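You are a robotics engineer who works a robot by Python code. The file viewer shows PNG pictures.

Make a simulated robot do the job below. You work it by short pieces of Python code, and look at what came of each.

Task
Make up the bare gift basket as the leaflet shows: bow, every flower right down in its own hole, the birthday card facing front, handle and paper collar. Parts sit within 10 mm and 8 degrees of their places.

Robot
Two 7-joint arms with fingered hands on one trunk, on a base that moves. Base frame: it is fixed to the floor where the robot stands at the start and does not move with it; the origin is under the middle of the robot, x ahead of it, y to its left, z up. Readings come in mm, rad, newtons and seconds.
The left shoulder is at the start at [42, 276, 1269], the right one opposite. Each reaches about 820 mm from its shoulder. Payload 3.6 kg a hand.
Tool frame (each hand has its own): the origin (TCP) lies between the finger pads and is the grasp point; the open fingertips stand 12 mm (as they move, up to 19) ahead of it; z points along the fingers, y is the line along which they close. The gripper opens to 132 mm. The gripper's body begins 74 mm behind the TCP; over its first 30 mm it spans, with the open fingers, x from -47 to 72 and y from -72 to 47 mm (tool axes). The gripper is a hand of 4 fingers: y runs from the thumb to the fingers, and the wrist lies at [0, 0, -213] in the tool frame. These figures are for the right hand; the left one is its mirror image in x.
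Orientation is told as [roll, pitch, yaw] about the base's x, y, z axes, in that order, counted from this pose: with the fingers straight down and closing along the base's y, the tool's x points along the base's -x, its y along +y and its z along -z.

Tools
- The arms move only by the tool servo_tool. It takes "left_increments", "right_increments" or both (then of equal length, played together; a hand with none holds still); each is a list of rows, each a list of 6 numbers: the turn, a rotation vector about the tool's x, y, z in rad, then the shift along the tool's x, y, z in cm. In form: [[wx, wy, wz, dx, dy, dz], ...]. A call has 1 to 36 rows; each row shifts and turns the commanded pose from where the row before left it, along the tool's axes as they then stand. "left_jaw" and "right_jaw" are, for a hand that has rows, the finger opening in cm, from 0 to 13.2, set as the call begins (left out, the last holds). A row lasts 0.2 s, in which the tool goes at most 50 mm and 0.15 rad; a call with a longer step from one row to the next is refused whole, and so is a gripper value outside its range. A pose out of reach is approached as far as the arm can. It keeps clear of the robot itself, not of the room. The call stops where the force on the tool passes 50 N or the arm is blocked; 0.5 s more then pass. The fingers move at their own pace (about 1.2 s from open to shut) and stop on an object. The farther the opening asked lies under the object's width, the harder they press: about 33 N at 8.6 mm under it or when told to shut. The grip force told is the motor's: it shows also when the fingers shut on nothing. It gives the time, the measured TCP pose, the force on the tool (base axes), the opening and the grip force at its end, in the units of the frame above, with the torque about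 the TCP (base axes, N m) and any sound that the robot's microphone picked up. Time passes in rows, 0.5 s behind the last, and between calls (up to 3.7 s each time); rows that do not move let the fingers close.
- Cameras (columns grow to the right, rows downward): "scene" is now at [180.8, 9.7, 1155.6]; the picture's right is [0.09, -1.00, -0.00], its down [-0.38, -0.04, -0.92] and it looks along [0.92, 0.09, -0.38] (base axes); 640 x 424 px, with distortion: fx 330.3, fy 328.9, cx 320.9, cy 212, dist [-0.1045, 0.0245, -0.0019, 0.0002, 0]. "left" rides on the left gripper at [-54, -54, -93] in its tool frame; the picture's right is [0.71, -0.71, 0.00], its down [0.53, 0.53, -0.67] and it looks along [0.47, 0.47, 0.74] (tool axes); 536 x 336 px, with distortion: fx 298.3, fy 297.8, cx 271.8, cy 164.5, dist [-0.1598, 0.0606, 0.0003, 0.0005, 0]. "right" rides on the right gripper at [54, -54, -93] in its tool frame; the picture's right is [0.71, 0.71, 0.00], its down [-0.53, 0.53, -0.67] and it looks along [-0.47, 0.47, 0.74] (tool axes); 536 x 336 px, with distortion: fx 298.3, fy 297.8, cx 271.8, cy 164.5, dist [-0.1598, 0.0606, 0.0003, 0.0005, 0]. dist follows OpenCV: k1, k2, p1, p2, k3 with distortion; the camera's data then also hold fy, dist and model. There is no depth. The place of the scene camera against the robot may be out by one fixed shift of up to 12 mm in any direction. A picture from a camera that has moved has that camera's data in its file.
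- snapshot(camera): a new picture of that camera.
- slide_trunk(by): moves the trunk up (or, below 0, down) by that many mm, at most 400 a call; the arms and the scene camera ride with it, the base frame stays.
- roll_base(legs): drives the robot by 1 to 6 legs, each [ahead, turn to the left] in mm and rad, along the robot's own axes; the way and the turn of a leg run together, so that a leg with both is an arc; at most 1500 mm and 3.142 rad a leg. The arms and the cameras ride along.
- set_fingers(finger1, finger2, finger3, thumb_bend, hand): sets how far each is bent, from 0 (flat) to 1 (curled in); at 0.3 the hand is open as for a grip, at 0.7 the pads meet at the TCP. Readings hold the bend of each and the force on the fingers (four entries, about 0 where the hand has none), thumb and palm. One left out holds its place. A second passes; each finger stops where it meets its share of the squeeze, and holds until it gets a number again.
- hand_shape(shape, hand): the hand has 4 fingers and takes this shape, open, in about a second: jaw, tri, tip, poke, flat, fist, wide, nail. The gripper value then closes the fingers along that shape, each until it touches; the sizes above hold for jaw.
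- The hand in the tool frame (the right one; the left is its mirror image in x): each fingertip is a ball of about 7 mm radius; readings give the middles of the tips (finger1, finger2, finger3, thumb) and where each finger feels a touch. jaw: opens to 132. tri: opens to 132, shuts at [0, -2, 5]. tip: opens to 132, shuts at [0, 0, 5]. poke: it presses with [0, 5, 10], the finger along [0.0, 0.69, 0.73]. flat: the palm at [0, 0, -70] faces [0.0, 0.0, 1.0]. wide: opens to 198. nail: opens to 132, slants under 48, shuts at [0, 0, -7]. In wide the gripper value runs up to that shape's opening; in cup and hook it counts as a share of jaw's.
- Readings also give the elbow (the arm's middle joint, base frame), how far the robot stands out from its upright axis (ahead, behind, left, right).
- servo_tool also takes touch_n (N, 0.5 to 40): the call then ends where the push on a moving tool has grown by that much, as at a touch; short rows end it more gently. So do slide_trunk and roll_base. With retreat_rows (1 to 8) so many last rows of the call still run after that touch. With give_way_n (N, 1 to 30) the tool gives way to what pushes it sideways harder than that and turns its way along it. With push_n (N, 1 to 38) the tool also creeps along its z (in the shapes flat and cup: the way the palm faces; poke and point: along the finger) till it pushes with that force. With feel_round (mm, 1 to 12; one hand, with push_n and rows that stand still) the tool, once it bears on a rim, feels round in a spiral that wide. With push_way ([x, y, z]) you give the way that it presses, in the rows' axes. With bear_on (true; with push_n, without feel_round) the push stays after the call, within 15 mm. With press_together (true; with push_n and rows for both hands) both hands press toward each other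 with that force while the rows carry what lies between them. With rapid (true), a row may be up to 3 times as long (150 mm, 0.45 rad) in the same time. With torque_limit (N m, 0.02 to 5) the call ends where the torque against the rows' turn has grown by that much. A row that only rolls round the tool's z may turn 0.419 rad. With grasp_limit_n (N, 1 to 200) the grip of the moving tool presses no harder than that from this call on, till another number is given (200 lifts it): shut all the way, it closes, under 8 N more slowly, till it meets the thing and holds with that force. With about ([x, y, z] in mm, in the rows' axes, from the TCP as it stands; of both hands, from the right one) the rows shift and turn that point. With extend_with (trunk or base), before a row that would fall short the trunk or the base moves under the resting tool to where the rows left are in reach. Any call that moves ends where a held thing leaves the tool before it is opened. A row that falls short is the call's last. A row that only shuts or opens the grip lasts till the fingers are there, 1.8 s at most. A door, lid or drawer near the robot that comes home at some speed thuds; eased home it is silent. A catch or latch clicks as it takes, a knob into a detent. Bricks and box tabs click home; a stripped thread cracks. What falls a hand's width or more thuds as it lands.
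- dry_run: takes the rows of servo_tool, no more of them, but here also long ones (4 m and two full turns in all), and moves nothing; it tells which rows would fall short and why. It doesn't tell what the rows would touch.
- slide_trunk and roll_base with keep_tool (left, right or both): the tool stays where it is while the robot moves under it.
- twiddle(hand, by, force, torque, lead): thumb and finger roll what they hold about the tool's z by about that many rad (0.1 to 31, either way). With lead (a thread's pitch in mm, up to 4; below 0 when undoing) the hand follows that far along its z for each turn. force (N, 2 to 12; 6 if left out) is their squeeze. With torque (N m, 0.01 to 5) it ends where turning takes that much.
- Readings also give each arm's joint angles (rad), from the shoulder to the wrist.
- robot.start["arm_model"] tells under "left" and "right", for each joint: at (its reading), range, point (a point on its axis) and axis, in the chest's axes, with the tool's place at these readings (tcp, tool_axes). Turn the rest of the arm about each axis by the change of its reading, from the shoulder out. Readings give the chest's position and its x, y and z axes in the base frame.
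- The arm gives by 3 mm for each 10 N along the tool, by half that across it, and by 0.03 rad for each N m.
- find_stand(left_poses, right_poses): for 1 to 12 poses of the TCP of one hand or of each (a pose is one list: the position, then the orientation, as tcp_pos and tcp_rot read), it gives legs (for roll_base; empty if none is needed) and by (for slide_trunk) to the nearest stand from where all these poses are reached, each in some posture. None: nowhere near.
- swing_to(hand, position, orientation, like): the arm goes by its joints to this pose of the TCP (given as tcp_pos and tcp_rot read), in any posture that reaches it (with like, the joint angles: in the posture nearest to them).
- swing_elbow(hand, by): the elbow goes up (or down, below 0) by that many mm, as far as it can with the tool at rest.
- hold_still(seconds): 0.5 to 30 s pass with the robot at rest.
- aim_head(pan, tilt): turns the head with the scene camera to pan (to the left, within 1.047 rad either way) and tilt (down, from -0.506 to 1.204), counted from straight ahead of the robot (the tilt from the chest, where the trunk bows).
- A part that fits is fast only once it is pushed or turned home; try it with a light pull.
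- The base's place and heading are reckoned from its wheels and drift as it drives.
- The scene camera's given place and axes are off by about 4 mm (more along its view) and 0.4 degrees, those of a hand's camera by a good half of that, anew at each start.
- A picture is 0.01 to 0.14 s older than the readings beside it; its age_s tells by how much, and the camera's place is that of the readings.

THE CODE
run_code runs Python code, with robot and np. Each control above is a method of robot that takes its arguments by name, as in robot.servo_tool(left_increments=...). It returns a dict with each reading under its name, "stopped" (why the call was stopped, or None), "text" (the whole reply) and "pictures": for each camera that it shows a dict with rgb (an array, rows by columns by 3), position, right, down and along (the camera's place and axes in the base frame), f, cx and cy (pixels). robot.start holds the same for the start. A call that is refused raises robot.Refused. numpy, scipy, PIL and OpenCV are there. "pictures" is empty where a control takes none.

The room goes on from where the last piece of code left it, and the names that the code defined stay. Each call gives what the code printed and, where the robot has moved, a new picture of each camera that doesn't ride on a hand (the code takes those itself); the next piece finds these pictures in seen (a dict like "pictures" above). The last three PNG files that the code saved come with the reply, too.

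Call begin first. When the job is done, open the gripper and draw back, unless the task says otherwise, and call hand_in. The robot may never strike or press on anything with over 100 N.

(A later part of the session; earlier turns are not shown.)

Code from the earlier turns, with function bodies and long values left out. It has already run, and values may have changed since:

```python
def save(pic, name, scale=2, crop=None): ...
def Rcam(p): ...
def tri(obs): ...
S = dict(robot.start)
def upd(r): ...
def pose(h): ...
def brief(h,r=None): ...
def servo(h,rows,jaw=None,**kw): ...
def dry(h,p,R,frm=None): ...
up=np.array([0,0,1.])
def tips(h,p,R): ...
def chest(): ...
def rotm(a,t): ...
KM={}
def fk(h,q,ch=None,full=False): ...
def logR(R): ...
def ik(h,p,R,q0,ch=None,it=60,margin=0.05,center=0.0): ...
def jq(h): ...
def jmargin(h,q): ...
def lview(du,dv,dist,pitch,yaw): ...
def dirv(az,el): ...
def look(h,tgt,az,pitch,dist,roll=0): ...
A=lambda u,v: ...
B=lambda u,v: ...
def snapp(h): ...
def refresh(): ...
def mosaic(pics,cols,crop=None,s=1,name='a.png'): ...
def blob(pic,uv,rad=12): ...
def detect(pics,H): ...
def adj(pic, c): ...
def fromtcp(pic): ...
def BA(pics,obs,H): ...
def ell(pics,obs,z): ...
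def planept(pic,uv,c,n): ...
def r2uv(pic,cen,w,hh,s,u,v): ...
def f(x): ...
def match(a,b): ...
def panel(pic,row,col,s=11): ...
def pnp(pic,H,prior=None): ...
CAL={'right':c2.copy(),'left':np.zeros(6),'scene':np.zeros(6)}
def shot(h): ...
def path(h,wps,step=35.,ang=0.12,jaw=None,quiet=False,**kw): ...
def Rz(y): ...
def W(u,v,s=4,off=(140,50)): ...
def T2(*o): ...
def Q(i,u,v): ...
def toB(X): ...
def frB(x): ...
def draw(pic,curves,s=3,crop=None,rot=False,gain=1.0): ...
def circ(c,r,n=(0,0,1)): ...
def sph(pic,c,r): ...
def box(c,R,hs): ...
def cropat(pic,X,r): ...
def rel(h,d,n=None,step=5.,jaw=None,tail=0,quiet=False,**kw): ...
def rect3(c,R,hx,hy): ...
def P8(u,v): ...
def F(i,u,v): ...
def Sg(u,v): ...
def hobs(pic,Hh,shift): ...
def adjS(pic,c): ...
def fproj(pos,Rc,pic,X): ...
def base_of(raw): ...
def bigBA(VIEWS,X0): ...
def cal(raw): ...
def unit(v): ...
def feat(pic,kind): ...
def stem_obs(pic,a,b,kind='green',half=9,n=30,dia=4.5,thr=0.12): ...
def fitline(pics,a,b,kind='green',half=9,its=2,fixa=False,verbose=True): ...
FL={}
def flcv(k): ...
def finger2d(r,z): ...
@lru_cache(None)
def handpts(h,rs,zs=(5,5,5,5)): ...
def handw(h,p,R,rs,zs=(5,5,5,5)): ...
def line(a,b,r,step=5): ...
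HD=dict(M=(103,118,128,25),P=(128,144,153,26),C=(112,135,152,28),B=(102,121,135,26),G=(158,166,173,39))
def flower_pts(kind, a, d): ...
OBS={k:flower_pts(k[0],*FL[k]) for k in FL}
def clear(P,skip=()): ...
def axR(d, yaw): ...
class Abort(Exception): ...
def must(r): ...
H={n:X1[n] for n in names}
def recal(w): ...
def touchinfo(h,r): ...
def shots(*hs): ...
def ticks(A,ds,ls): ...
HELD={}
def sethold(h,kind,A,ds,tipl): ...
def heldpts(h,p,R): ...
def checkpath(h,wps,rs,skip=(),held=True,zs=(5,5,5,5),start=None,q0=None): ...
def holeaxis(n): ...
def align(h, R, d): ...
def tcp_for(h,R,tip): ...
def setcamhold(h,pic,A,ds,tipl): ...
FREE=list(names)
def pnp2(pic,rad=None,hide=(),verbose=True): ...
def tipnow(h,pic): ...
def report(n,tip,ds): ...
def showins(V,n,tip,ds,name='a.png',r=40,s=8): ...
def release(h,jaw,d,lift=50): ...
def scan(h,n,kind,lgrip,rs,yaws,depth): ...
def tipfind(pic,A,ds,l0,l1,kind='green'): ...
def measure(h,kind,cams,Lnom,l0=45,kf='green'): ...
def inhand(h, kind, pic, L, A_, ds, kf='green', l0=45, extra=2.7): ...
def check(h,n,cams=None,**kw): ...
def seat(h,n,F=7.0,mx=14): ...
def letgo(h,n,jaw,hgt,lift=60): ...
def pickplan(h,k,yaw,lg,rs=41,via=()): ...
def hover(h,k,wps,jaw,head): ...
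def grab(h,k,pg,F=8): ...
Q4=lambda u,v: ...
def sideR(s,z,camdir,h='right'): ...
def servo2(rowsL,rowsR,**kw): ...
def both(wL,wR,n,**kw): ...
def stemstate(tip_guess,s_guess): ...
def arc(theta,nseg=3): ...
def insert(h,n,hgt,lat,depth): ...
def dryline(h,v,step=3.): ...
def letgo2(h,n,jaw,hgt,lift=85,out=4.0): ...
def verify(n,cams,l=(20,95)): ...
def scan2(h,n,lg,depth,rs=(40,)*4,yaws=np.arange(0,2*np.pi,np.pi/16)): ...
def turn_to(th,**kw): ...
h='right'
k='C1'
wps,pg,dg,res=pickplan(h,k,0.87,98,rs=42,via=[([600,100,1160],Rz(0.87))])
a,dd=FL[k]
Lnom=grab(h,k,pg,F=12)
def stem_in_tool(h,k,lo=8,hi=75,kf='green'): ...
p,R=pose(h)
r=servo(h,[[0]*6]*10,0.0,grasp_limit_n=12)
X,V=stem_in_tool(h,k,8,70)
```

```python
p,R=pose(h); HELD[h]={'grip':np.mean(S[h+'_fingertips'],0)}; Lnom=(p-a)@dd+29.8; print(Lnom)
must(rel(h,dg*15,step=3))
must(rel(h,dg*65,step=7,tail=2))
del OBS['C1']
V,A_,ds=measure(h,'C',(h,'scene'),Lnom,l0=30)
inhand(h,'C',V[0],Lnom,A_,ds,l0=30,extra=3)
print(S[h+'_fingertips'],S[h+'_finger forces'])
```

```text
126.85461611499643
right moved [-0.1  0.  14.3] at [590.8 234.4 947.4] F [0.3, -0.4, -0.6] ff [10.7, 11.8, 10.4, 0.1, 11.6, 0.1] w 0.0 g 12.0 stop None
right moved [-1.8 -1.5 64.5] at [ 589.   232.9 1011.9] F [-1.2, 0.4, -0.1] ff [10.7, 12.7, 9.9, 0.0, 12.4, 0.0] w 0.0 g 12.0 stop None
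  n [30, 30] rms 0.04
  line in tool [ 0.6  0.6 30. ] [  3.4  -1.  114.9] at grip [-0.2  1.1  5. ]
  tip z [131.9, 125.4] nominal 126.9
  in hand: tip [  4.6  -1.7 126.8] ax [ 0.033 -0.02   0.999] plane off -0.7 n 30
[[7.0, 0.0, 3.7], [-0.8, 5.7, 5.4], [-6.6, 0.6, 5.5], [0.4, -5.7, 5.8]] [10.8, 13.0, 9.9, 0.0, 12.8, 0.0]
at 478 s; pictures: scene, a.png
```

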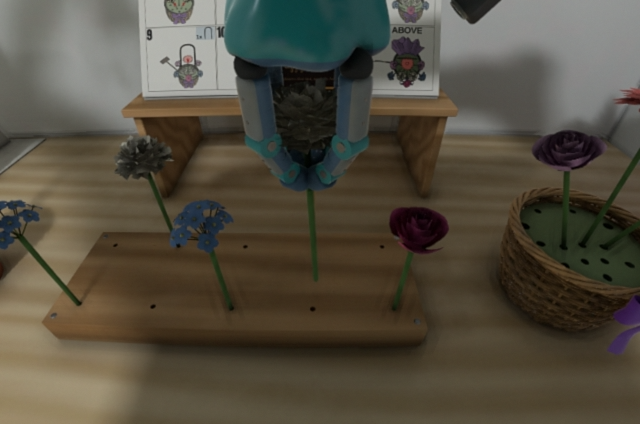

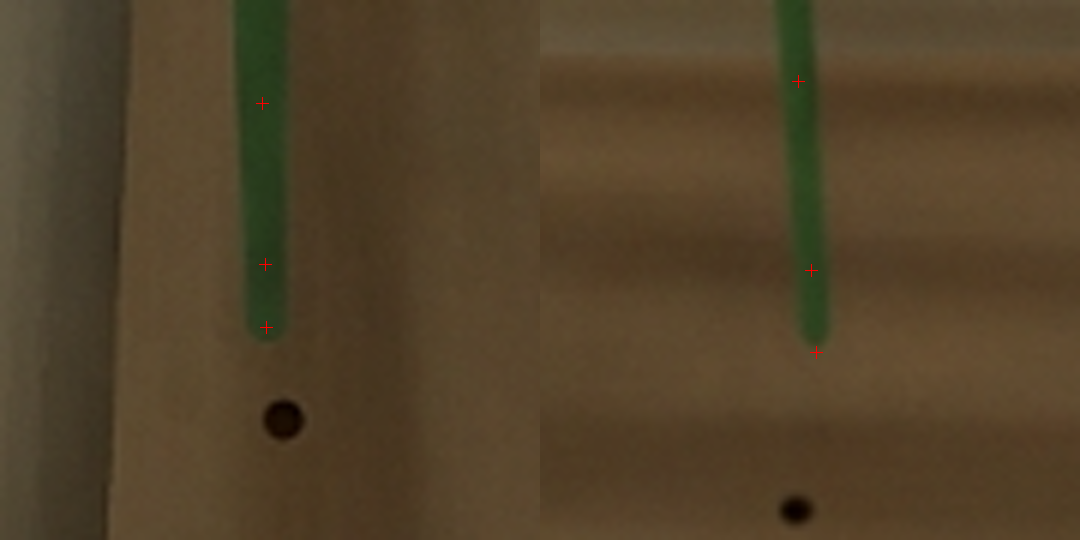

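```python
n='CL'; d=holeaxis(n); print(d,H[n])
scan2(h,n,97,38.5)
p,R=pose(h); print(jq(h), KM[h]['rg'])
for yaw in (0.15,0.4,0.79,1.4,1.7):
    Rn=align(h,axR(d,yaw),d); print('yaw',yaw)
    pre=tcp_for(h,Rn,H[n]+d*25); fin=tcp_for(h,Rn,H[n]-d*38.5)
    wps=[(p+[0,0,120],R),(pre+d*100+[0,40,20],Rn),(pre+d*60,Rn),(pre,Rn)]
    checkpath(h,wps,(8,)*4); 
    print('   open clear',clear(handw(h,fin,Rn,(40,)*4)),clear(handw(h,fin+d*25,Rn,(40,)*4)))
```

```text
[-0.387  0.146  0.911] [646.214 -52.837 878.653]
((9.3, 'pPL'), np.float64(4.91), np.float64(145.0))
((9.3, 'pPL'), np.float64(3.34), np.float64(57.0))
((9.3, 'pPL'), np.float64(1.77), np.float64(-35.0))
((9.3, 'pPL'), np.float64(0.2), np.float64(-123.0))
((8.6, 'pG'), np.float64(4.71), np.float64(133.0))
((8.6, 'pG'), np.float64(3.14), np.float64(47.0))
((8.6, 'pG'), np.float64(1.57), np.float64(-47.0))
((8.6, 'pG'), np.float64(0.0), np.float64(-133.0))
[ 1.487  0.412 -1.333  1.796 -1.67   1.518  2.51 ] [[-1.152  2.967]
 [-0.401  2.566]
 [-2.566  2.566]
 [ 0.035  2.513]
 [-2.862  2.862]
 [-2.007  2.007]
 [-3.002  3.002]]
yaw 0.15
   [ 589.  233. 1132.] (48.4, 'K') ikerr 0.0 jm 0.34 q [ 1.66  0.47 -1.16  1.78 -1.45  1.67  2.49] wrist [ 582.  232. 1345.]
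   [ 549.   23. 1128.] (29.7, 'pPL') ikerr 20.7 jm 0.02 q [ 2.95  0.54 -2.55  2.49 -1.    0.47  2.98] wrist [ 482.   70. 1340.]
   [ 565.  -23. 1072.] (29.8, 'pPL') ikerr 69.7 jm 0.02 q [ 2.95  0.07 -2.55  2.49 -0.75  0.17  2.98] wrist [ 466.   96. 1271.]
   [ 588.  -32. 1017.] (27.7, 'rim') ikerr 32.7 jm 0.02 q [ 2.27  0.74 -2.55  2.49  0.96 -0.78  0.65] wrist [ 525.    6. 1207.]
   open clear (12.5, 'bow') (10.9, 'pG')
yaw 0.4
   [ 589.  233. 1132.] (48.4, 'K') ikerr 0.0 jm 0.34 q [ 1.66  0.47 -1.16  1.78 -1.45  1.67  2.49] wrist [ 582.  232. 1345.]
   [ 549.   23. 1128.] (29.8, 'pPL') ikerr 23.0 jm 0.02 q [ 2.87  0.56 -2.52  2.49 -1.24  0.5   2.98] wrist [ 488.   69. 1326.]
   [ 565.  -23. 1072.] (29.8, 'pPL') ikerr 34.9 jm 0.02 q [ 2.55  0.9  -2.55  2.49 -1.62  0.7   2.98] wrist [ 531.    8. 1290.]
   [ 588.  -31. 1017.] (27.6, 'rim') ikerr 36.5 jm 0.02 q [ 1.33  1.15 -1.47  2.49 -2.09  1.57  2.98] wrist [ 532.    8. 1207.]
   open clear (1.6, 'pPL') (3.3, 'pPL')
yaw 0.79
   [ 589.  233. 1132.] (48.4, 'K') ikerr 0.0 jm 0.34 q [ 1.66  0.47 -1.16  1.78 -1.45  1.67  2.49] wrist [ 582.  232. 1345.]
   [ 550.   24. 1128.] (30.0, 'pPL') ikerr 23.7 jm 0.02 q [ 1.43  0.89 -0.96  2.49 -1.59  1.99  2.76] wrist [ 493.   67. 1331.]
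   [ 565.  -22. 1072.] (29.8, 'pPL') ikerr 36.0 jm 0.02 q [ 1.07  1.   -0.87  2.49 -1.88  1.99  2.48] wrist [ 529.   22. 1272.]
   [ 588.  -31. 1017.] (27.6, 'rim') ikerr 33.7 jm 0.02 q [ 0.75  0.96 -0.8   2.49 -2.22  1.99  2.29] wrist [ 530.    1. 1210.]
   open clear (-9.1, 'pPL') (-6.0, 'pPL')
yaw 1.4
   [ 589.  233. 1132.] (48.4, 'K') ikerr 0.0 jm 0.34 q [ 1.66  0.47 -1.16  1.78 -1.45  1.67  2.49] wrist [ 582.  232. 1345.]
   [ 550.   24. 1128.] (30.2, 'pPL') ikerr 20.6 jm 0.02 q [ 1.42  0.89 -0.94  2.49 -1.58  1.99  2.15] wrist [ 494.   65. 1332.]
   [ 565.  -22. 1072.] (29.8, 'pPL') ikerr 32.7 jm 0.02 q [ 1.07  1.   -0.86  2.49 -1.86  1.99  1.88] wrist [ 530.   21. 1273.]
   [ 588.  -30. 1017.] (27.6, 'rim') ikerr 30.4 jm 0.02 q [ 0.76  0.97 -0.8   2.49 -2.19  1.99  1.69] wrist [ 531.    1. 1212.]
   open clear (5.8, 'pG') (-0.9, 'pG')
yaw 1.7
   [ 589.  233. 1132.] (48.4, 'K') ikerr 0.0 jm 0.34 q [ 1.66  0.47 -1.16  1.78 -1.45  1.67  2.49] wrist [ 582.  232. 1345.]
   [ 550.   24. 1128.] (30.3, 'pPL') ikerr 18.9 jm 0.02 q [ 1.42  0.89 -0.95  2.49 -1.57  1.99  1.85] wrist [ 494.   66. 1332.]
   [ 565.  -21. 1072.] (29.8, 'pPL') ikerr 31.1 jm 0.02 q [ 1.08  1.   -0.87  2.49 -1.85  1.99  1.58] wrist [ 529.   22. 1273.]
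   [ 588.  -30. 1017.] (27.6, 'rim') ikerr 28.8 jm 0.02 q [ 0.77  0.97 -0.81  2.49 -2.18  1.99  1.4 ] wrist [ 531.    2. 1213.]
   open clear (12.6, 'pG') (8.8, 'pG')
at 478 s; pictures: none, as the robot has not moved
```

```python
must(rel(h,[0,0,110],step=15))
r=upd(robot.roll_base(legs=[[-120,0]])); print(S['robot x, y, heading'],r['stopped'],S['chest position'],S['trunk travel left (down, up)'])
p,R=pose(h); print(p,jq(h))
for yaw in (0.15,1.72):
    Rn=align(h,axR(d,yaw),d); print('yaw',yaw)
    pre=tcp_for(h,Rn,H[n]+d*25); fin=tcp_for(h,Rn,H[n]-d*38.5)
    wps=[(pre+d*70+[0,60,0],Rn),(pre+d*50,Rn),(pre,Rn)]
    checkpath(h,wps+[(fin,Rn)],(8,)*4); 
    print('   open clear',clear(handw(h,fin,Rn,(40,)*4)),clear(handw(h,fin+d*25,Rn,(40,)*4)))
    dry(h,[w[0] for w in wps]+[fin],[w[1] for w in wps]+[Rn])
```

```text
right moved [  1.6   2.5 111.4] at [ 590.5  235.4 1123.2] F [-0.1, 0.3, 0.1] ff [10.0, 12.7, 8.7, 0.0, 12.4, 0.0] w 0.0 g 11.5 stop None
[110.4, 170.7, 0.142] None [112.9, 166.9, 1245.1] [-522.0, 153.0]
[ 470.4  218.5 1121.5] [ 1.656  0.461 -1.171  1.773 -1.461  1.662  2.498]
yaw 0.15
   [ 561.   39. 1081.] (27.4, 'pPL') ikerr 0.0 jm 0.02 q [ 1.2   0.83 -0.97  2.18 -2.05  1.93  2.98] wrist [ 473.   64. 1273.]
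   [ 569.  -24. 1063.] (28.2, 'pPL') ikerr 0.0 jm 0.04 q [ 1.08  1.03 -0.94  2.26 -2.08  1.81  2.87] wrist [ 480.    1. 1255.]
   [ 588.  -32. 1017.] (27.6, 'rim') ikerr 0.0 jm 0.15 q [ 1.    1.03 -1.    2.18 -2.2   1.7   2.81] wrist [ 500.   -6. 1209.]
   [613. -41. 959.] (16.4, 'pPL') ikerr 0.0 jm 0.2 q [ 0.92  0.99 -1.07  2.04 -2.33  1.56  2.75] wrist [ 524.  -15. 1152.]
   open clear (12.5, 'bow') (10.9, 'pG')
every row is in reach
right fingertips at the last pose, as now bent (base frame): [[608.0, -42.0, 953.0], [614.0, -35.0, 953.0], [619.0, -40.0, 958.0], [615.0, -47.0, 956.0]]
yaw 1.72
   [ 561.   40. 1081.] (27.4, 'pPL') ikerr 0.0 jm 0.31 q [ 1.52  0.95 -1.34  2.15 -1.84  1.62  1.51] wrist [ 484.   65. 1278.]
   [ 569.  -23. 1063.] (28.2, 'pPL') ikerr 0.0 jm 0.29 q [ 1.43  1.15 -1.35  2.23 -1.9   1.53  1.4 ] wrist [ 491.    2. 1259.]
   [ 588.  -30. 1017.] (27.6, 'rim') ikerr 0.0 jm 0.3 q [ 1.35  1.12 -1.41  2.15 -2.02  1.45  1.36] wrist [ 511.   -5. 1214.]
   [613. -39. 959.] (16.4, 'pPL') ikerr 0.0 jm 0.39 q [ 1.25  1.07 -1.47  2.01 -2.14  1.34  1.32] wrist [ 535.  -14. 1156.]
   open clear (13.1, 'pPL') (9.6, 'pG')
every row is in reach
right fingertips at the last pose, as now bent (base frame): [[615.0, -45.0, 956.0], [609.0, -41.0, 952.0], [613.0, -34.0, 954.0], [619.0, -38.0, 957.0]]
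at 482 s; pictures: scene
```

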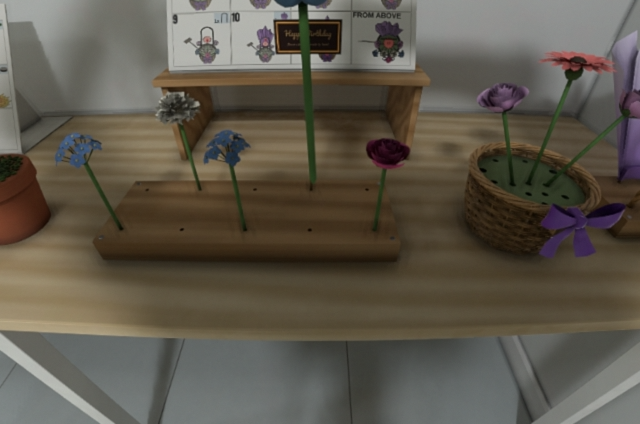

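```python
yaw=0.15; Rn=align(h,axR(d,yaw),d); pre=tcp_for(h,Rn,H[n]+d*25)
must(path(h,[(pre+d*70+[0,60,0],Rn),(pre+d*50,Rn)],step=25))
upd(robot.aim_head(pan=-0.55,tilt=0.55))
V,A_,ds=measure(h,'C',(h,'scene'),Lnom,l0=30)
inhand(h,'C',V[0],Lnom,A_,ds,l0=30,extra=4)
Rn=align(h,Rn,d); pre=tcp_for(h,Rn,H[n]+d*18)
must(path(h,[(pre,Rn)],step=10))
V,hgt,lat=check(h,n,name='b.png'); dryline(h,-d*(hgt+48))
```

```text
right at [ 567.6  -26.1 1063.6] err [-1.  -1.8  0.8] angerr 0.29 F [-0.5, -0.3, 0.0] w 0.0 stop None q [ 1.11  1.06 -0.98  2.26 -2.06  1.77  2.89]
  n [20, 30] rms 0.37
  line in tool [ 0.7  1.  30. ] [ -0.9  -4.6 114.9] at grip [1.1 2.7 5. ]
  tip z [126.4, 130.9] nominal 126.9
  in hand: tip [ -2.   -4.  126.6] ax [-0.035 -0.048  0.998] plane off -2.6 n 21
right at [ 592.2  -31.9 1010.7] err [-0.5  1.6 -1. ] angerr 0.16 F [-0.6, 0.3, -0.1] w 0.1 stop None q [ 1.03  1.03 -1.03  2.12 -2.12  1.65  2.78]
  pnp right ['BL', 'CL', 'OL', 'OR'] rms px 0.2 shift [ 1.4 -0.1 -0.6]
  pnp scene ['BR', 'CL', 'CR'] rms px 0.12 shift [ 0.  -0.2  0. ]
tip above hole 16.8 lateral [1.8 2.7 0.3] angle err 0.4
   scene sees stem off by [1.2 2.  0.2] first/last 1.9 -0.8 27
every row is in reach
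at 488 s; pictures: scene, a.png, b.png
```

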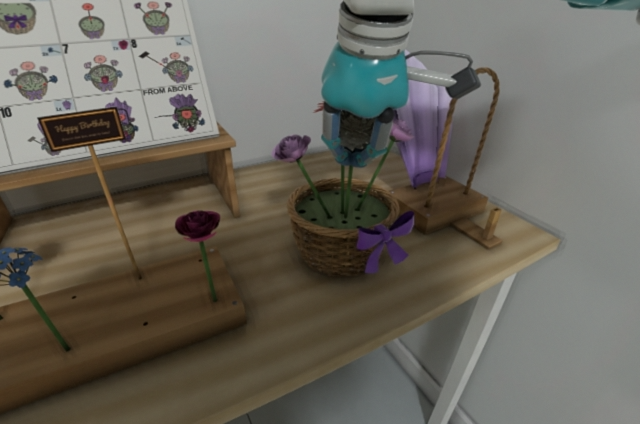

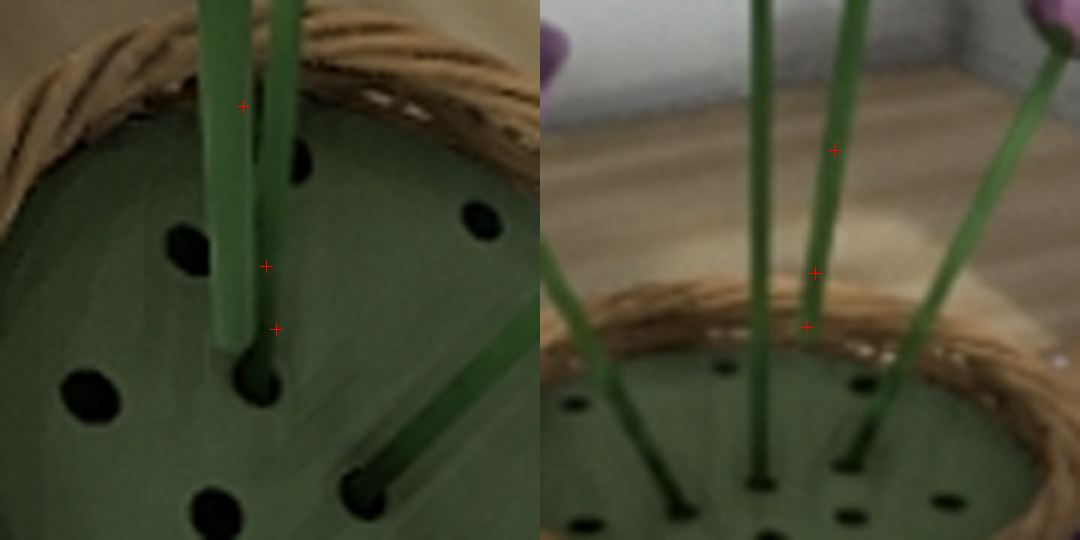

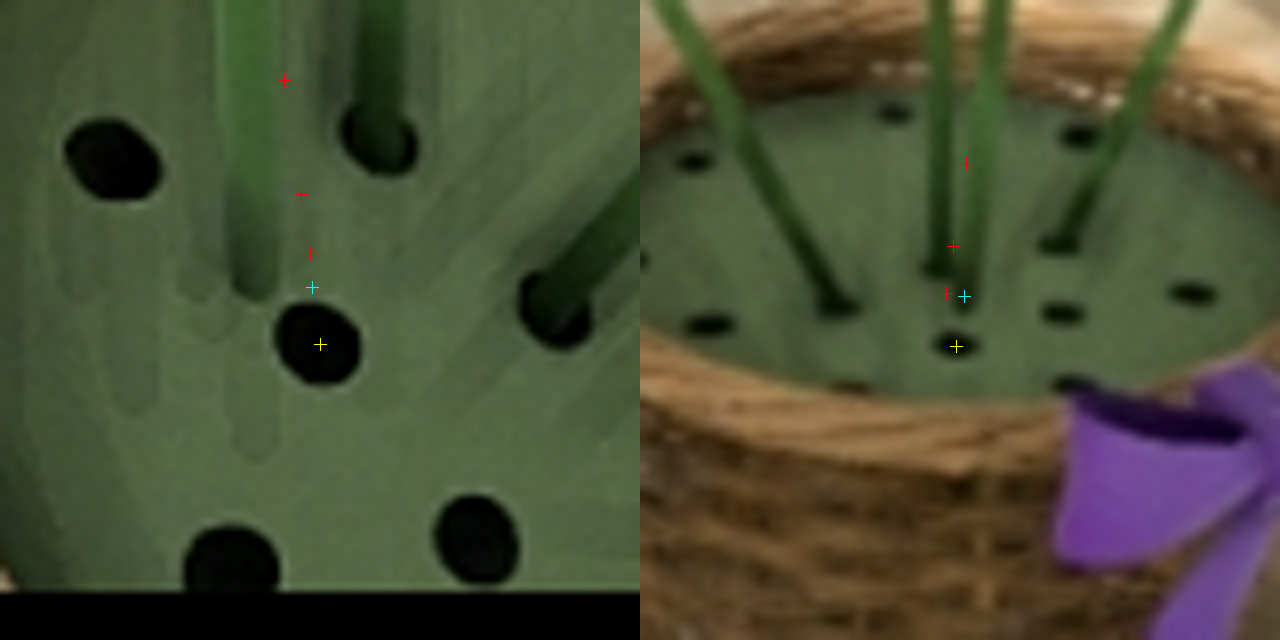

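```python
def uncrop(pic,X,r,s,x,y):
    c=cropat(pic,X,r)
    if 'hand' in pic: x,y=2*r*s-1-x,2*r*s-1-y
    return (c[0]+(x+0.5)/s-0.5,c[1]+(y+0.5)/s-0.5)
def setheld(h,pic,tip,ds):
    raw=pic['raw']; w=adj(fromtcp(raw),CAL[h]); p,R=raw['tcp']; Rc=Rcam(pic)
    HELD[h]['tipc']=Rc.T@(tip-pic['position']); HELD[h]['axc']=Rc.T@ds
    HELD[h]['tip']=R.T@(w['position']+Rcam(w)@HELD[h]['tipc']-p); HELD[h]['ax']=R.T@Rcam(w)@HELD[h]['axc']; print('  in hand: tip',HELD[h]['tip'].round(1),'ax',HELD[h]['ax'])
c0=H[n]+d*8
T,e=tri([(V[0],*uncrop(V[0],c0,40,8,254,290)),(V[1],*uncrop(V[1],c0,40,8,323,310))]); print(T,e)
p,R=pose(h); g=p+R@HELD[h]['grip']; ds=unit(T-g)
A_,B_=fitline(V,T-ds*95,T-ds*10,half=7); ds=unit(B_-A_); T2=B_+ds*((T-B_)@ds); print(T2,ds,'at grip',R.T@(A_-ds*((A_-g)@ds)-p),'tool',R.T@(T2-p))
report(n,T2,ds); showins(V,n,T2,ds)
```

```text
[634.518 -47.871 894.305] [0.3, 0.3]
  n [28, 30] rms 1.5
[638.506 -41.416 895.485] [ 0.377 -0.064 -0.924] at grip [ 1.042 -1.423  5.539] tool [ -2.857   2.667 124.739]
tip above hole 20.0 lateral [ 0.   8.5 -1.4] angle err 4.8
at 488 s; pictures: a.png
```

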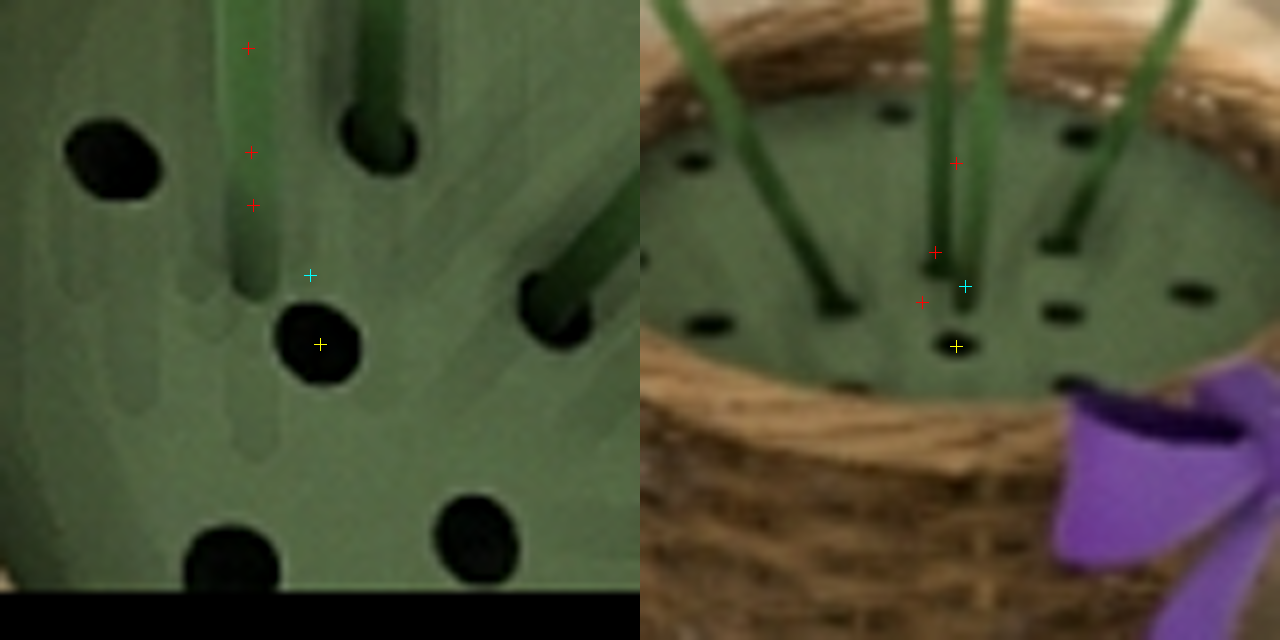

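```python
ds=unit(T-g); print('tool',R.T@(T-p)); setheld(h,V[0],T,ds); hgt,lat=report(n,T,ds)
Rn=align(h,R,d); print(np.degrees(np.linalg.norm(logR(R.T@Rn))))
tgt=p+(H[n]+d*8-T)+(R-Rn)@HELD[h]['tip']
must(path(h,[(tgt,Rn)],step=4))
V,hgt,lat=check(h,n)
```

```text
tool [  2.348  -2.967 125.102]
  in hand: tip [  4.5  -3.2 124.1] ax [ 0.023 -0.028  0.999]
tip above hole 19.5 lateral [-4.2  2.1 -2.1] angle err 3.1
3.3415598358063767
right at [595.8 -33.7 999.9] err [ 1.5  0.4 -0.1] angerr 0.42 F [0.3, 0.1, -0.3] w 0.1 stop None q [ 1.01  1.03 -1.05  2.13 -2.2   1.64  2.8 ]
  pnp right ['BL', 'CL', 'OL'] rms px 0.44 shift [ 0.5 -0.8  0.8]
  pnp scene ['BR', 'CR'] rms px 0.06 shift [ 0.1 -0.1  0.2]
tip above hole 9.7 lateral [-0.7 -0.9 -0.1] angle err 0.3
   scene sees stem off by [0.7 1.2 0.1] first/last 2.2 1.6 19
at 490 s; pictures: scene, a.png
```

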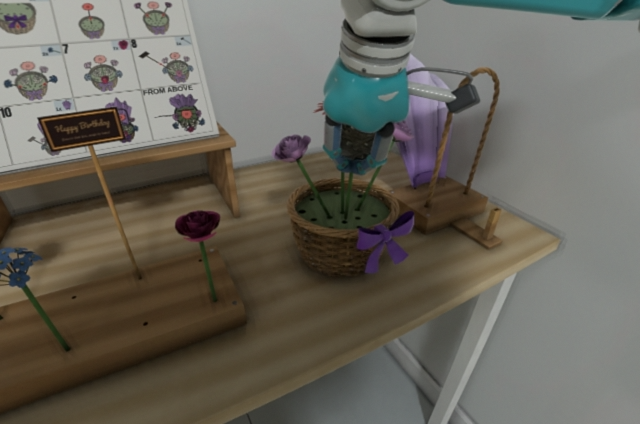

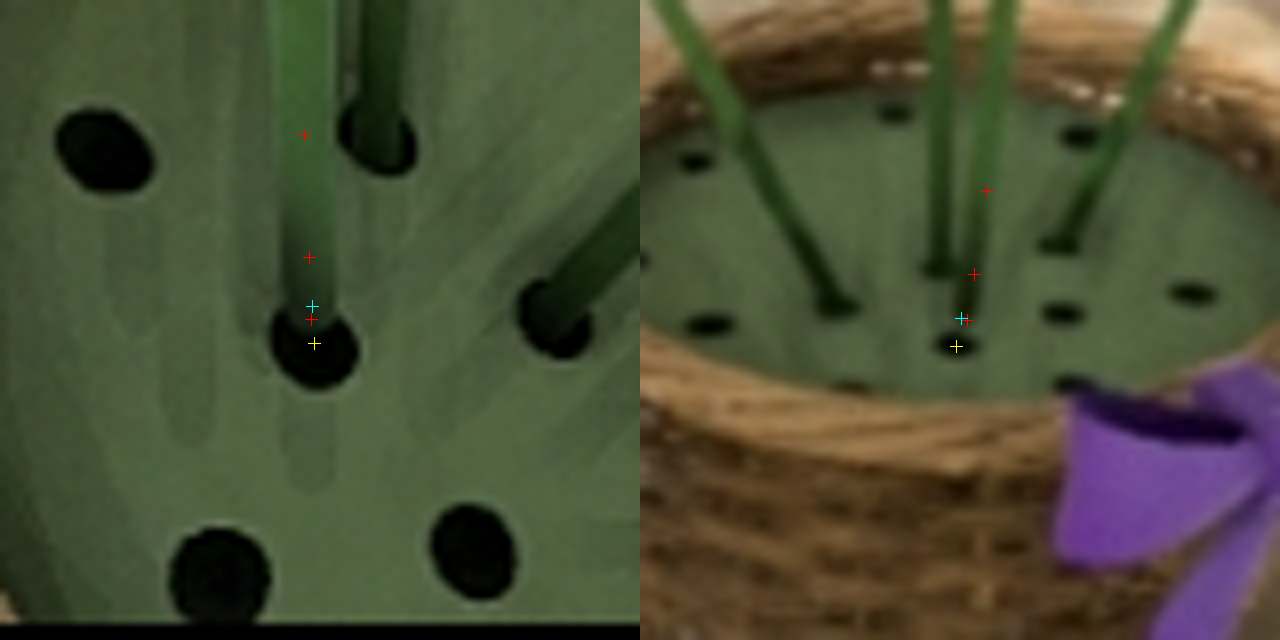

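```python
assert dryline(h,-d*(hgt+48))
hgt,lat=insert(h,n,hgt,lat,38.5)
```

```text
every row is in reach
right moved [ 18.7  -6.8 -41.4] at [614.3 -40.4 959.4] F [-0.7, 0.5, 1.2] ff [10.8, 13.6, 9.3, 0.0, 13.5, 0.1] w 0.1 g 12.1 stop stopped in row 21 (right hand): the force on the tool changed by as much as was asked; the commanded pose now lies on the row's line, as far along as the tool got
  pnp right ['M', 'BL', 'CR', 'HR', 'OL', 'OR'] rms px 0.32 shift [ 1.8 -0.9 -0.4]
  pnp scene ['BR', 'CR'] rms px 0.04 shift [ 0.1 -0.1  0.2]
tip above hole -37.3 lateral [ 1.  -0.3  0.5] angle err 0.2
   scene sees stem off by [1.3 2.2 0.2] first/last -0.0 4.8 17
right pos [614.1 -40.9 959.3] rot [-0.193 -0.384  0.195] F [-1.0, 0.6, 1.6] w 0.1 g 11.5 stopped: None
at 496 s; pictures: scene, b.png
```

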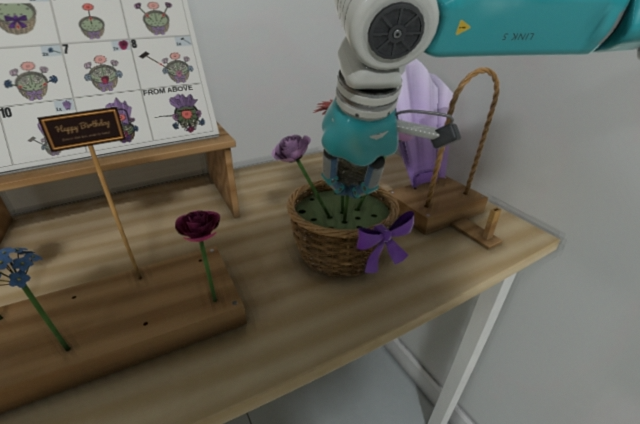

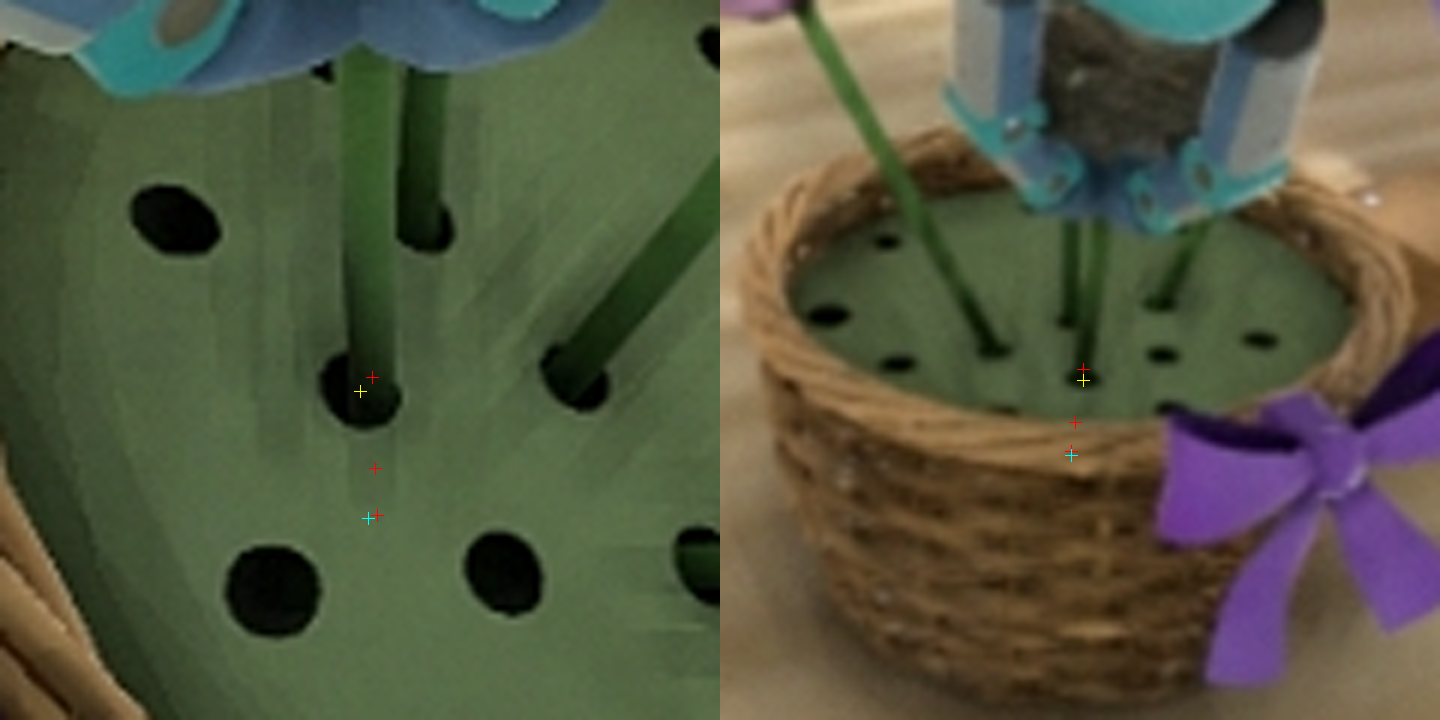

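```python
hgt=seat(h,n,F=5,mx=8)
if hgt<-35:
    letgo2(h,n,7.0,-38.5)
    V=shots(h,'scene'); mosaic([draw(V[0],[],2,(0,0,536,336),gain=1.4,rot=True)[:640],draw(V[1],[],4,cropat(V[1],H[n]+d*60,80),gain=1.3)],1,None,1,'a.png') if False else None
    save(draw(V[0],[],2,None,gain=1.4,rot=True),'a.png'); save(draw(V[1],[],4,cropat(V[1],H[n]+d*60,90),gain=1.3),'b.png')
```

```text
right moved [-0.1  0.2 -0.3] at [614.  -40.7 959. ] F [-2.3, 0.2, 2.9] ff [9.9, 14.0, 8.6, 0.0, 13.6, 0.0] w 0.1 g 12.3 stop stopped in row 6 (right hand): the force on the tool changed by as much as was asked; the commanded pose now lies on the row's line, as far along as the tool got
  pnp right ['M', 'BL', 'CR', 'HR', 'OL', 'OR'] rms px 0.34 shift [ 1.7 -1.2 -0.6]
  pnp scene ['BR', 'CR'] rms px 0.07 shift [-0.  -0.1  0.2]
tip above hole -37.7 lateral [ 0.9 -0.1  0.4] angle err 0.3
   scene sees stem off by [0.7 1.1 0.1] first/last -0.1 4.7 17
open 69.6 [0.0, 0.0, 0.1, 0.0, 0.1, 0.0] None
right moved [-36.5  13.2  77.3] at [ 574.5  -26.3 1033.3] F [0.0, -0.2, 0.0] ff [0.0, 0.0, 0.0, 0.1, 0.0, 0.1] w 69.6 g 0.0 stop None
at 508 s; pictures: scene, b.png
```

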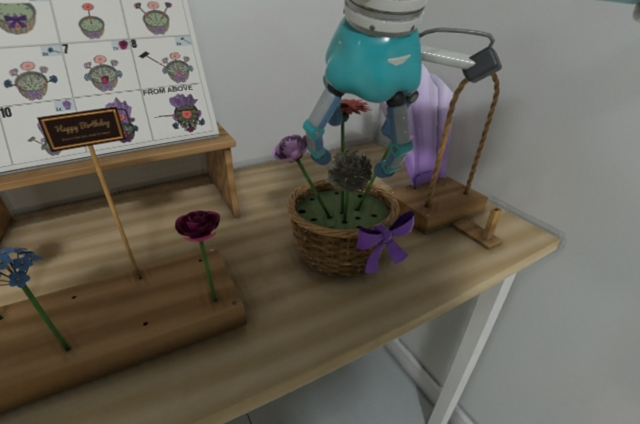

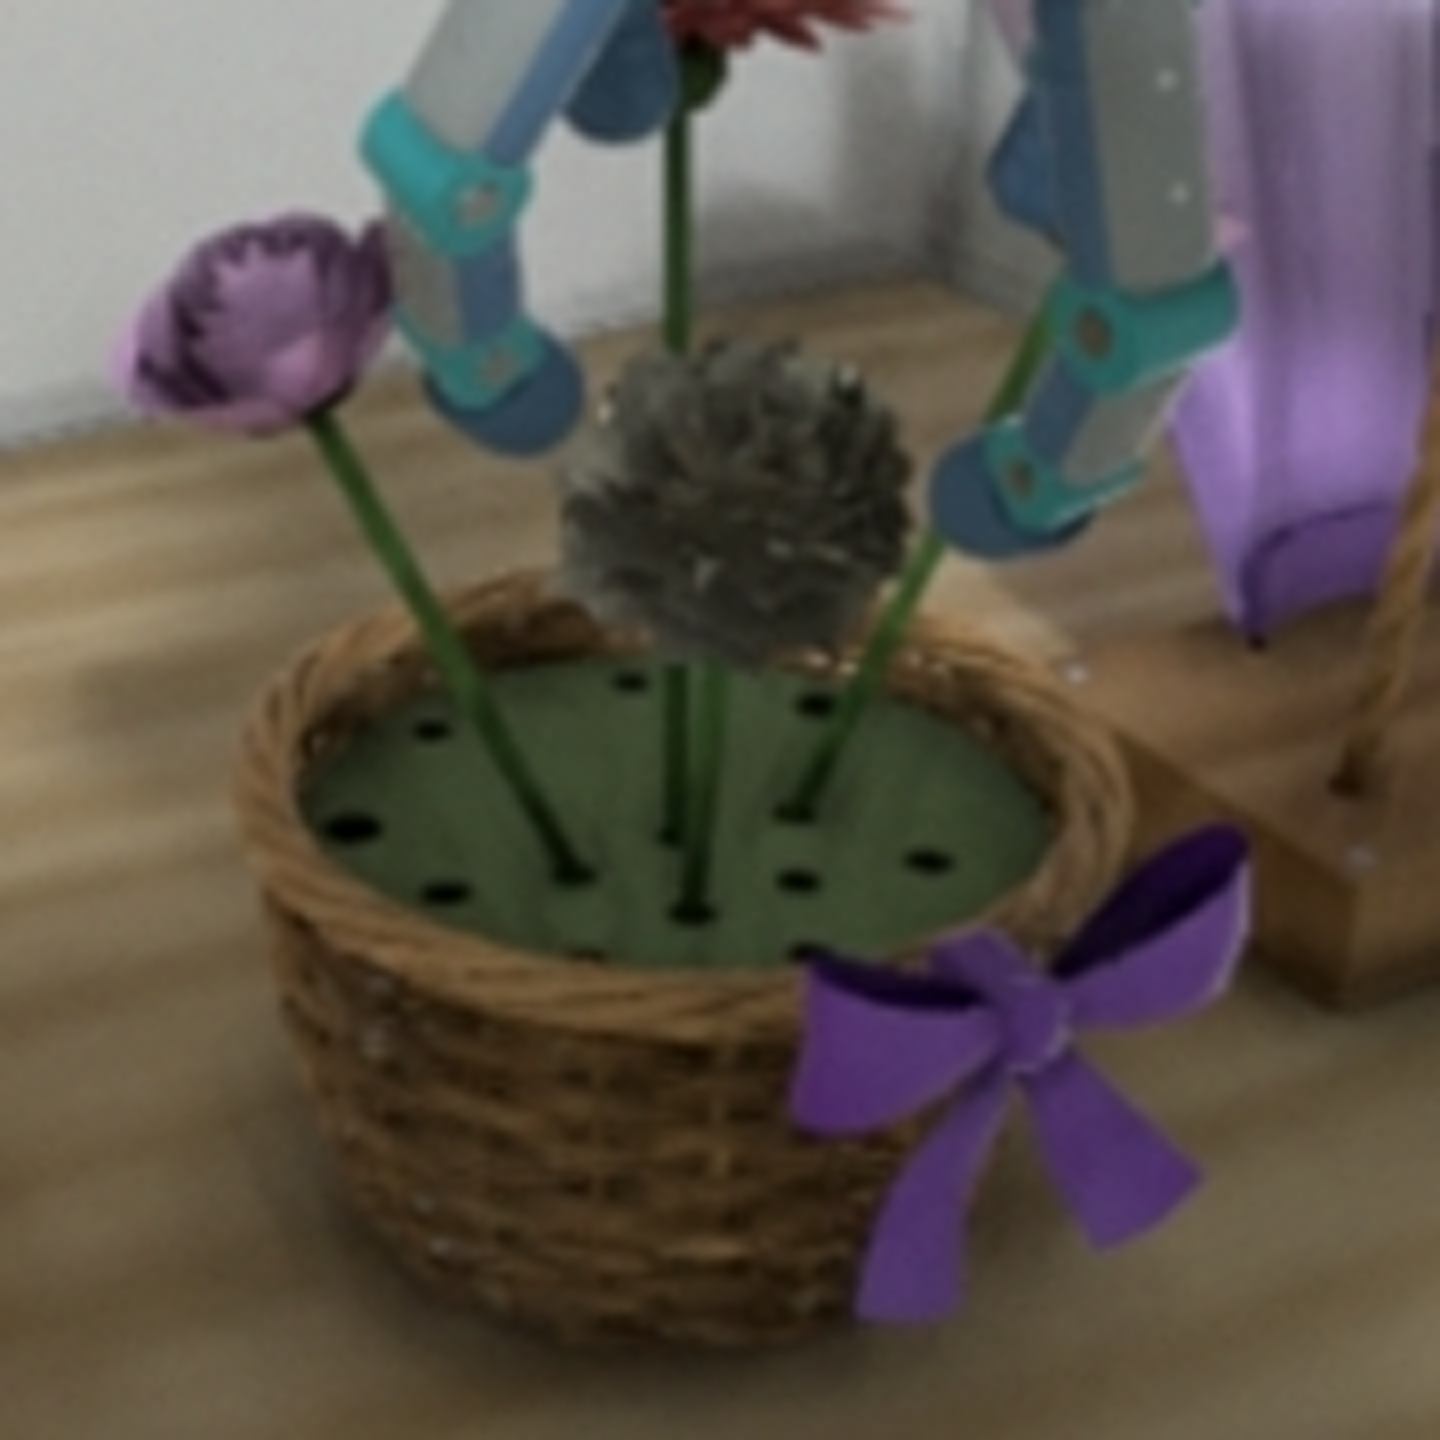

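```python
must(rel(h,d*30,step=10))
p,R=pose(h); must(path(h,[(np.array([560,10,1140.]),Rz(0.5))],step=25))
print(S['stands out'])
turn_to(0.75)
k='C2'; a,dd=FL[k]; p,R=pose(h); print(p,jq(h))
def plan2(h,k,yaw,lg,rs=41):
    a,dd=FL[k]; dg=unit(dd+0.5*up); Rg=axR(dg,yaw); pg=a+unit(dd+0.3*up)*lg
    wps=[(a+dg*270,Rg),(a+unit(dd+0.3*up)*(HD[k[0]][2]+23),Rg)]
    res=checkpath(h,wps+[(pg,Rg)],(rs,)*4,skip=[k]); return wps,pg,dg,res
for yaw in (0.9,1.3,1.7,2.1,2.5):
    print(yaw); plan2(h,k,yaw,97)
```

```text
right moved [-11.8   2.6  26.2] at [ 562.7  -23.7 1059.1] F [0.1, 0.4, 0.0] ff [0.1, 0.1, 0.0, 0.0, 0.0, 0.0] w 69.6 g 0.0 stop None
right at [ 560.9   12.4 1141.3] err [0.9 2.4 1.3] angerr 0.19 F [0.5, -0.6, 0.0] w 69.7 stop None q [ 1.4   1.03 -1.    1.91 -1.43  1.76  2.4 ]
[490.0, 250.0, 604.0, 534.0]
base [129.3, 144.8, 0.761] None R [582.8, 282.9, 1138.7] L [154.3, 647.7, 1287.7]
[ 582.8  282.9 1138.7] [ 1.401  1.028 -1.002  1.902 -1.428  1.759  2.396]
0.9
   [ 660.  410. 1106.] (54.0, 'K') ikerr 0.0 jm 0.25 q [ 1.5   0.65 -1.13  1.17 -1.62  1.7   2.24] wrist [ 654.  409. 1319.]
   [ 662.  410. 1011.] (41.6, 'K') ikerr 0.0 jm 0.33 q [ 1.36  0.61 -1.19  1.16 -1.71  1.54  2.23] wrist [ 656.  409. 1224.]
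   [665. 411. 933.] (24.3, 'K') ikerr 0.0 jm 0.49 q [ 1.26  0.53 -1.24  1.05 -1.77  1.41  2.18] wrist [ 659.  410. 1146.]
1.3
   [ 660.  410. 1106.] (55.5, 'K') ikerr 0.0 jm 0.25 q [ 1.5   0.65 -1.13  1.17 -1.62  1.7   1.84] wrist [ 654.  409. 1319.]
   [ 662.  410. 1011.] (57.8, 'K') ikerr 0.0 jm 0.33 q [ 1.36  0.61 -1.19  1.16 -1.71  1.55  1.83] wrist [ 656.  409. 1224.]
   [665. 411. 933.] (42.4, 'B2') ikerr 0.0 jm 0.48 q [ 1.26  0.53 -1.24  1.05 -1.78  1.42  1.78] wrist [ 659.  410. 1146.]
1.7
   [ 660.  410. 1106.] (56.5, 'K') ikerr 0.0 jm 0.25 q [ 1.5   0.65 -1.13  1.17 -1.63  1.7   1.44] wrist [ 654.  409. 1319.]
   [ 662.  410. 1011.] (66.7, 'K') ikerr 0.0 jm 0.33 q [ 1.36  0.61 -1.19  1.16 -1.71  1.55  1.43] wrist [ 656.  409. 1224.]
   [665. 411. 933.] (56.1, 'B1') ikerr 0.0 jm 0.48 q [ 1.26  0.53 -1.23  1.05 -1.78  1.42  1.38] wrist [ 659.  410. 1146.]
2.1
   [ 660.  410. 1106.] (57.7, 'K') ikerr 0.0 jm 0.25 q [ 1.49  0.65 -1.12  1.17 -1.63  1.7   1.04] wrist [ 654.  409. 1319.]
   [ 662.  410. 1011.] (65.7, 'B1') ikerr 0.0 jm 0.33 q [ 1.36  0.61 -1.18  1.16 -1.72  1.55  1.03] wrist [ 656.  409. 1224.]
   [665. 411. 933.] (39.6, 'B1') ikerr 0.0 jm 0.48 q [ 1.26  0.53 -1.23  1.05 -1.78  1.42  0.98] wrist [ 659.  410. 1146.]
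2.5
   [ 660.  410. 1106.] (56.0, 'K') ikerr 0.0 jm 0.24 q [ 1.49  0.65 -1.12  1.16 -1.63  1.7   0.64] wrist [ 654.  409. 1319.]
   [ 662.  410. 1011.] (63.2, 'B1') ikerr 0.0 jm 0.33 q [ 1.35  0.61 -1.18  1.16 -1.72  1.55  0.63] wrist [ 656.  409. 1224.]
   [665. 411. 933.] (35.1, 'B2') ikerr 0.0 jm 0.48 q [ 1.26  0.53 -1.23  1.05 -1.78  1.42  0.58] wrist [ 659.  410. 1146.]
at 513 s; pictures: scene
```

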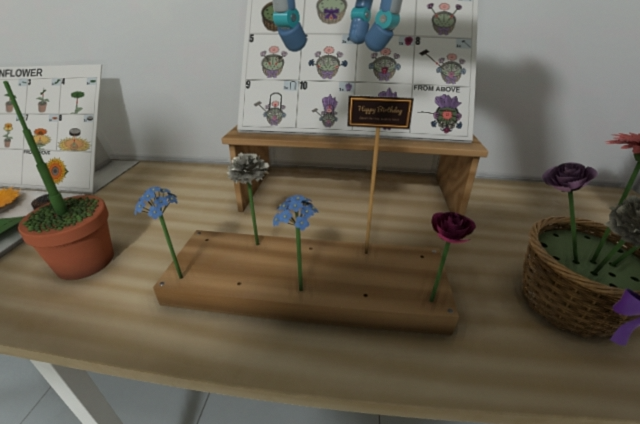

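```python
def armclear(h,q,skip=()):
    W_=fk(h,q,full=True)[2]; P=np.vstack([line(W_[1],W_[3],60),line(W_[3],W_[5],55)]); return clear(P,skip),W_[3].round()
wps,pg,dg,res=plan2(h,k,1.6,97); Rg=wps[0][1]
q,_,_=ik(h,pg,Rg,jq(h)); print(armclear(h,q))
upd(robot.aim_head(pan=-0.35,tilt=0.45))
must(path(h,wps[:1],jaw=7.0,step=25)); must(path(h,wps[1:],step=15))
X,V=stem_in_tool(h,k,8,95); print(S['right_elbow'])
p,R=pose(h); l0,l1,l2,r_=HD['C']; cv_=[(circ(p+R@[0,0,l],r_,R[:,2]),(255,0,0)) for l in [(p-a)@dd-l1]]
mosaic([draw(V[0],cv_,2,(100,0,440,300),gain=1.3),draw(V[1],cv_,4,cropat(V[1],a+dd*l2,85),gain=1.3)[:600]],2,None,1,'a.png')
```

```text
[ 660.  410. 1106.] (56.2, 'K') ikerr 0.0 jm 0.25 q [ 1.5   0.65 -1.13  1.17 -1.63  1.7   1.54] wrist [ 654.  409. 1319.]
   [ 662.  410. 1011.] (66.5, 'K') ikerr 0.0 jm 0.33 q [ 1.36  0.61 -1.19  1.16 -1.71  1.55  1.53] wrist [ 656.  409. 1224.]
   [665. 411. 933.] (54.8, 'B2') ikerr 0.0 jm 0.48 q [ 1.26  0.53 -1.23  1.05 -1.78  1.42  1.48] wrist [ 659.  410. 1146.]
((42.9, 'K'), array([ 612.,  127., 1191.]))
right at [ 660.2  411.7 1107.7] err [-0.   1.7  1.8] angerr 0.44 F [-0.9, 0.4, 0.1] w 69.7 stop None q [ 1.5   0.65 -1.13  1.16 -1.62  1.7   1.53]
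right at [ 661.5  409.6 1010. ] err [-0.7 -0.8 -0.9] angerr 0.52 F [-0.3, 0.3, 0.0] w 69.7 stop None q [ 1.35  0.62 -1.19  1.17 -1.71  1.54  1.54]
  n [13, 30] rms 0.18
  stem at tip level [-3.6  1.3  5. ] tips centre [-0.1  0.1  4.8] lean [-0.031  0.006  1.   ] foot [-1.7 -0.9 -0.1]
[624.2, 118.3, 1233.9]
at 518 s; pictures: scene, a.png
```

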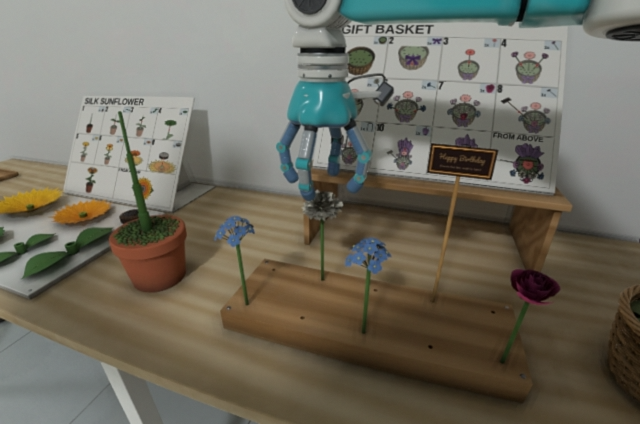

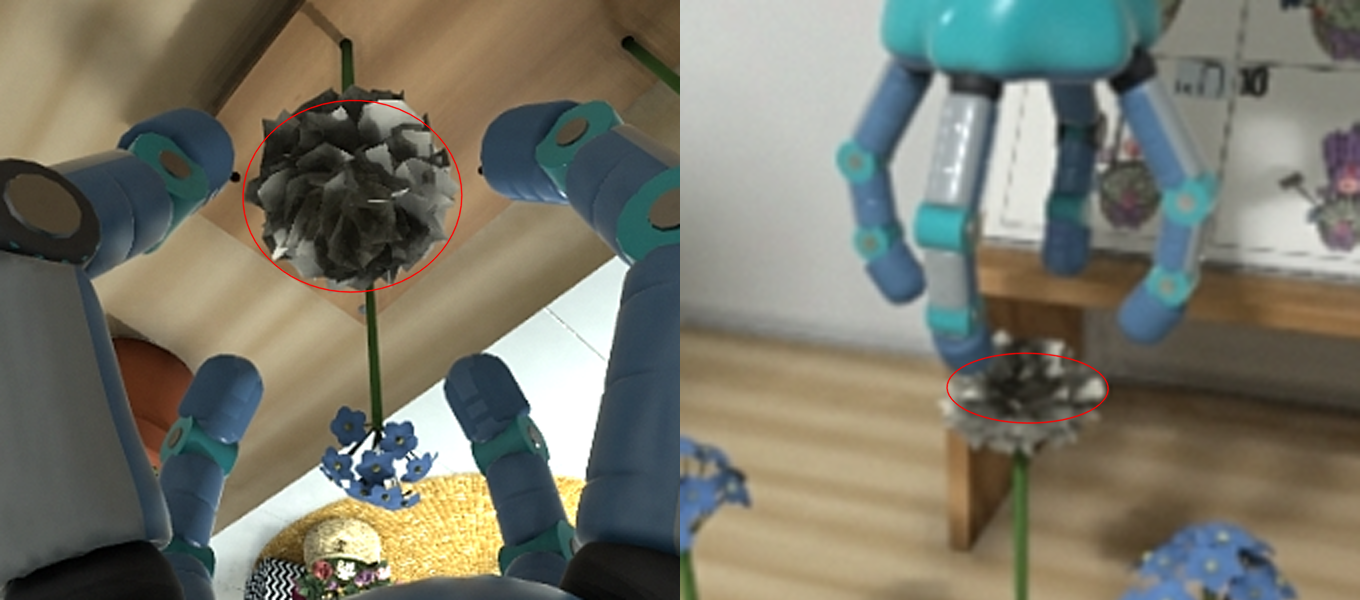

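```python
def stemline(h,k,lo=8,hi=70,kf='green',half=8):
    a,dd=FL[k]; V=shots(h,'scene'); p,R=pose(h)
    A_,B_=fitline(V,a+dd*lo,a+dd*hi,half=half,kind=kf); ds=unit(B_-A_); FL[k]=(A_-ds*((A_[2]-a[2])/ds[2]),ds); return V
V=stemline(h,k,8,95); a,dd=FL[k]; print(a,dd)
p,R=pose(h); pg=a+dd*92-R@[0,0,5.3]
must(rel(h,(pg-p)*[1,1,0]*0.6,step=2,tail=1))
p,R=pose(h); must(rel(h,pg-p,step=4,touch_n=2.5))
X,V=stem_in_tool(h,k,8,75)
mosaic([draw(V[0],[],2,(100,0,440,300),gain=1.3),draw(V[1],[],4,cropat(V[1],a+dd*100,85),gain=1.3)[:600]],2,None,1,'a.png')
```

```text
n [13, 30] rms 0.18
[666.396 410.858 836.043] [-0.026  0.007  1.   ]
right moved [-0.1  2.5 -0.3] at [ 662.5  410.7 1008.7] F [0.8, 0.4, -0.4] ff [0.0, 0.0, 0.0, 0.1, 0.1, 0.0] w 69.7 g 0.0 stop None
right moved [  2.    1.3 -75. ] at [664.5 412.  933.7] F [0.2, 0.5, -0.3] ff [0.0, 0.1, 0.1, 0.0, 0.1, 0.0] w 69.7 g 0.1 stop None
  n [30, 30] rms 0.08
  stem at tip level [1.2 1.  5. ] tips centre [-0.1  0.1  4.8] lean [-0.034 -0.005  0.999] foot [0.3 0.4 0. ]
at 524 s; pictures: scene, a.png
```

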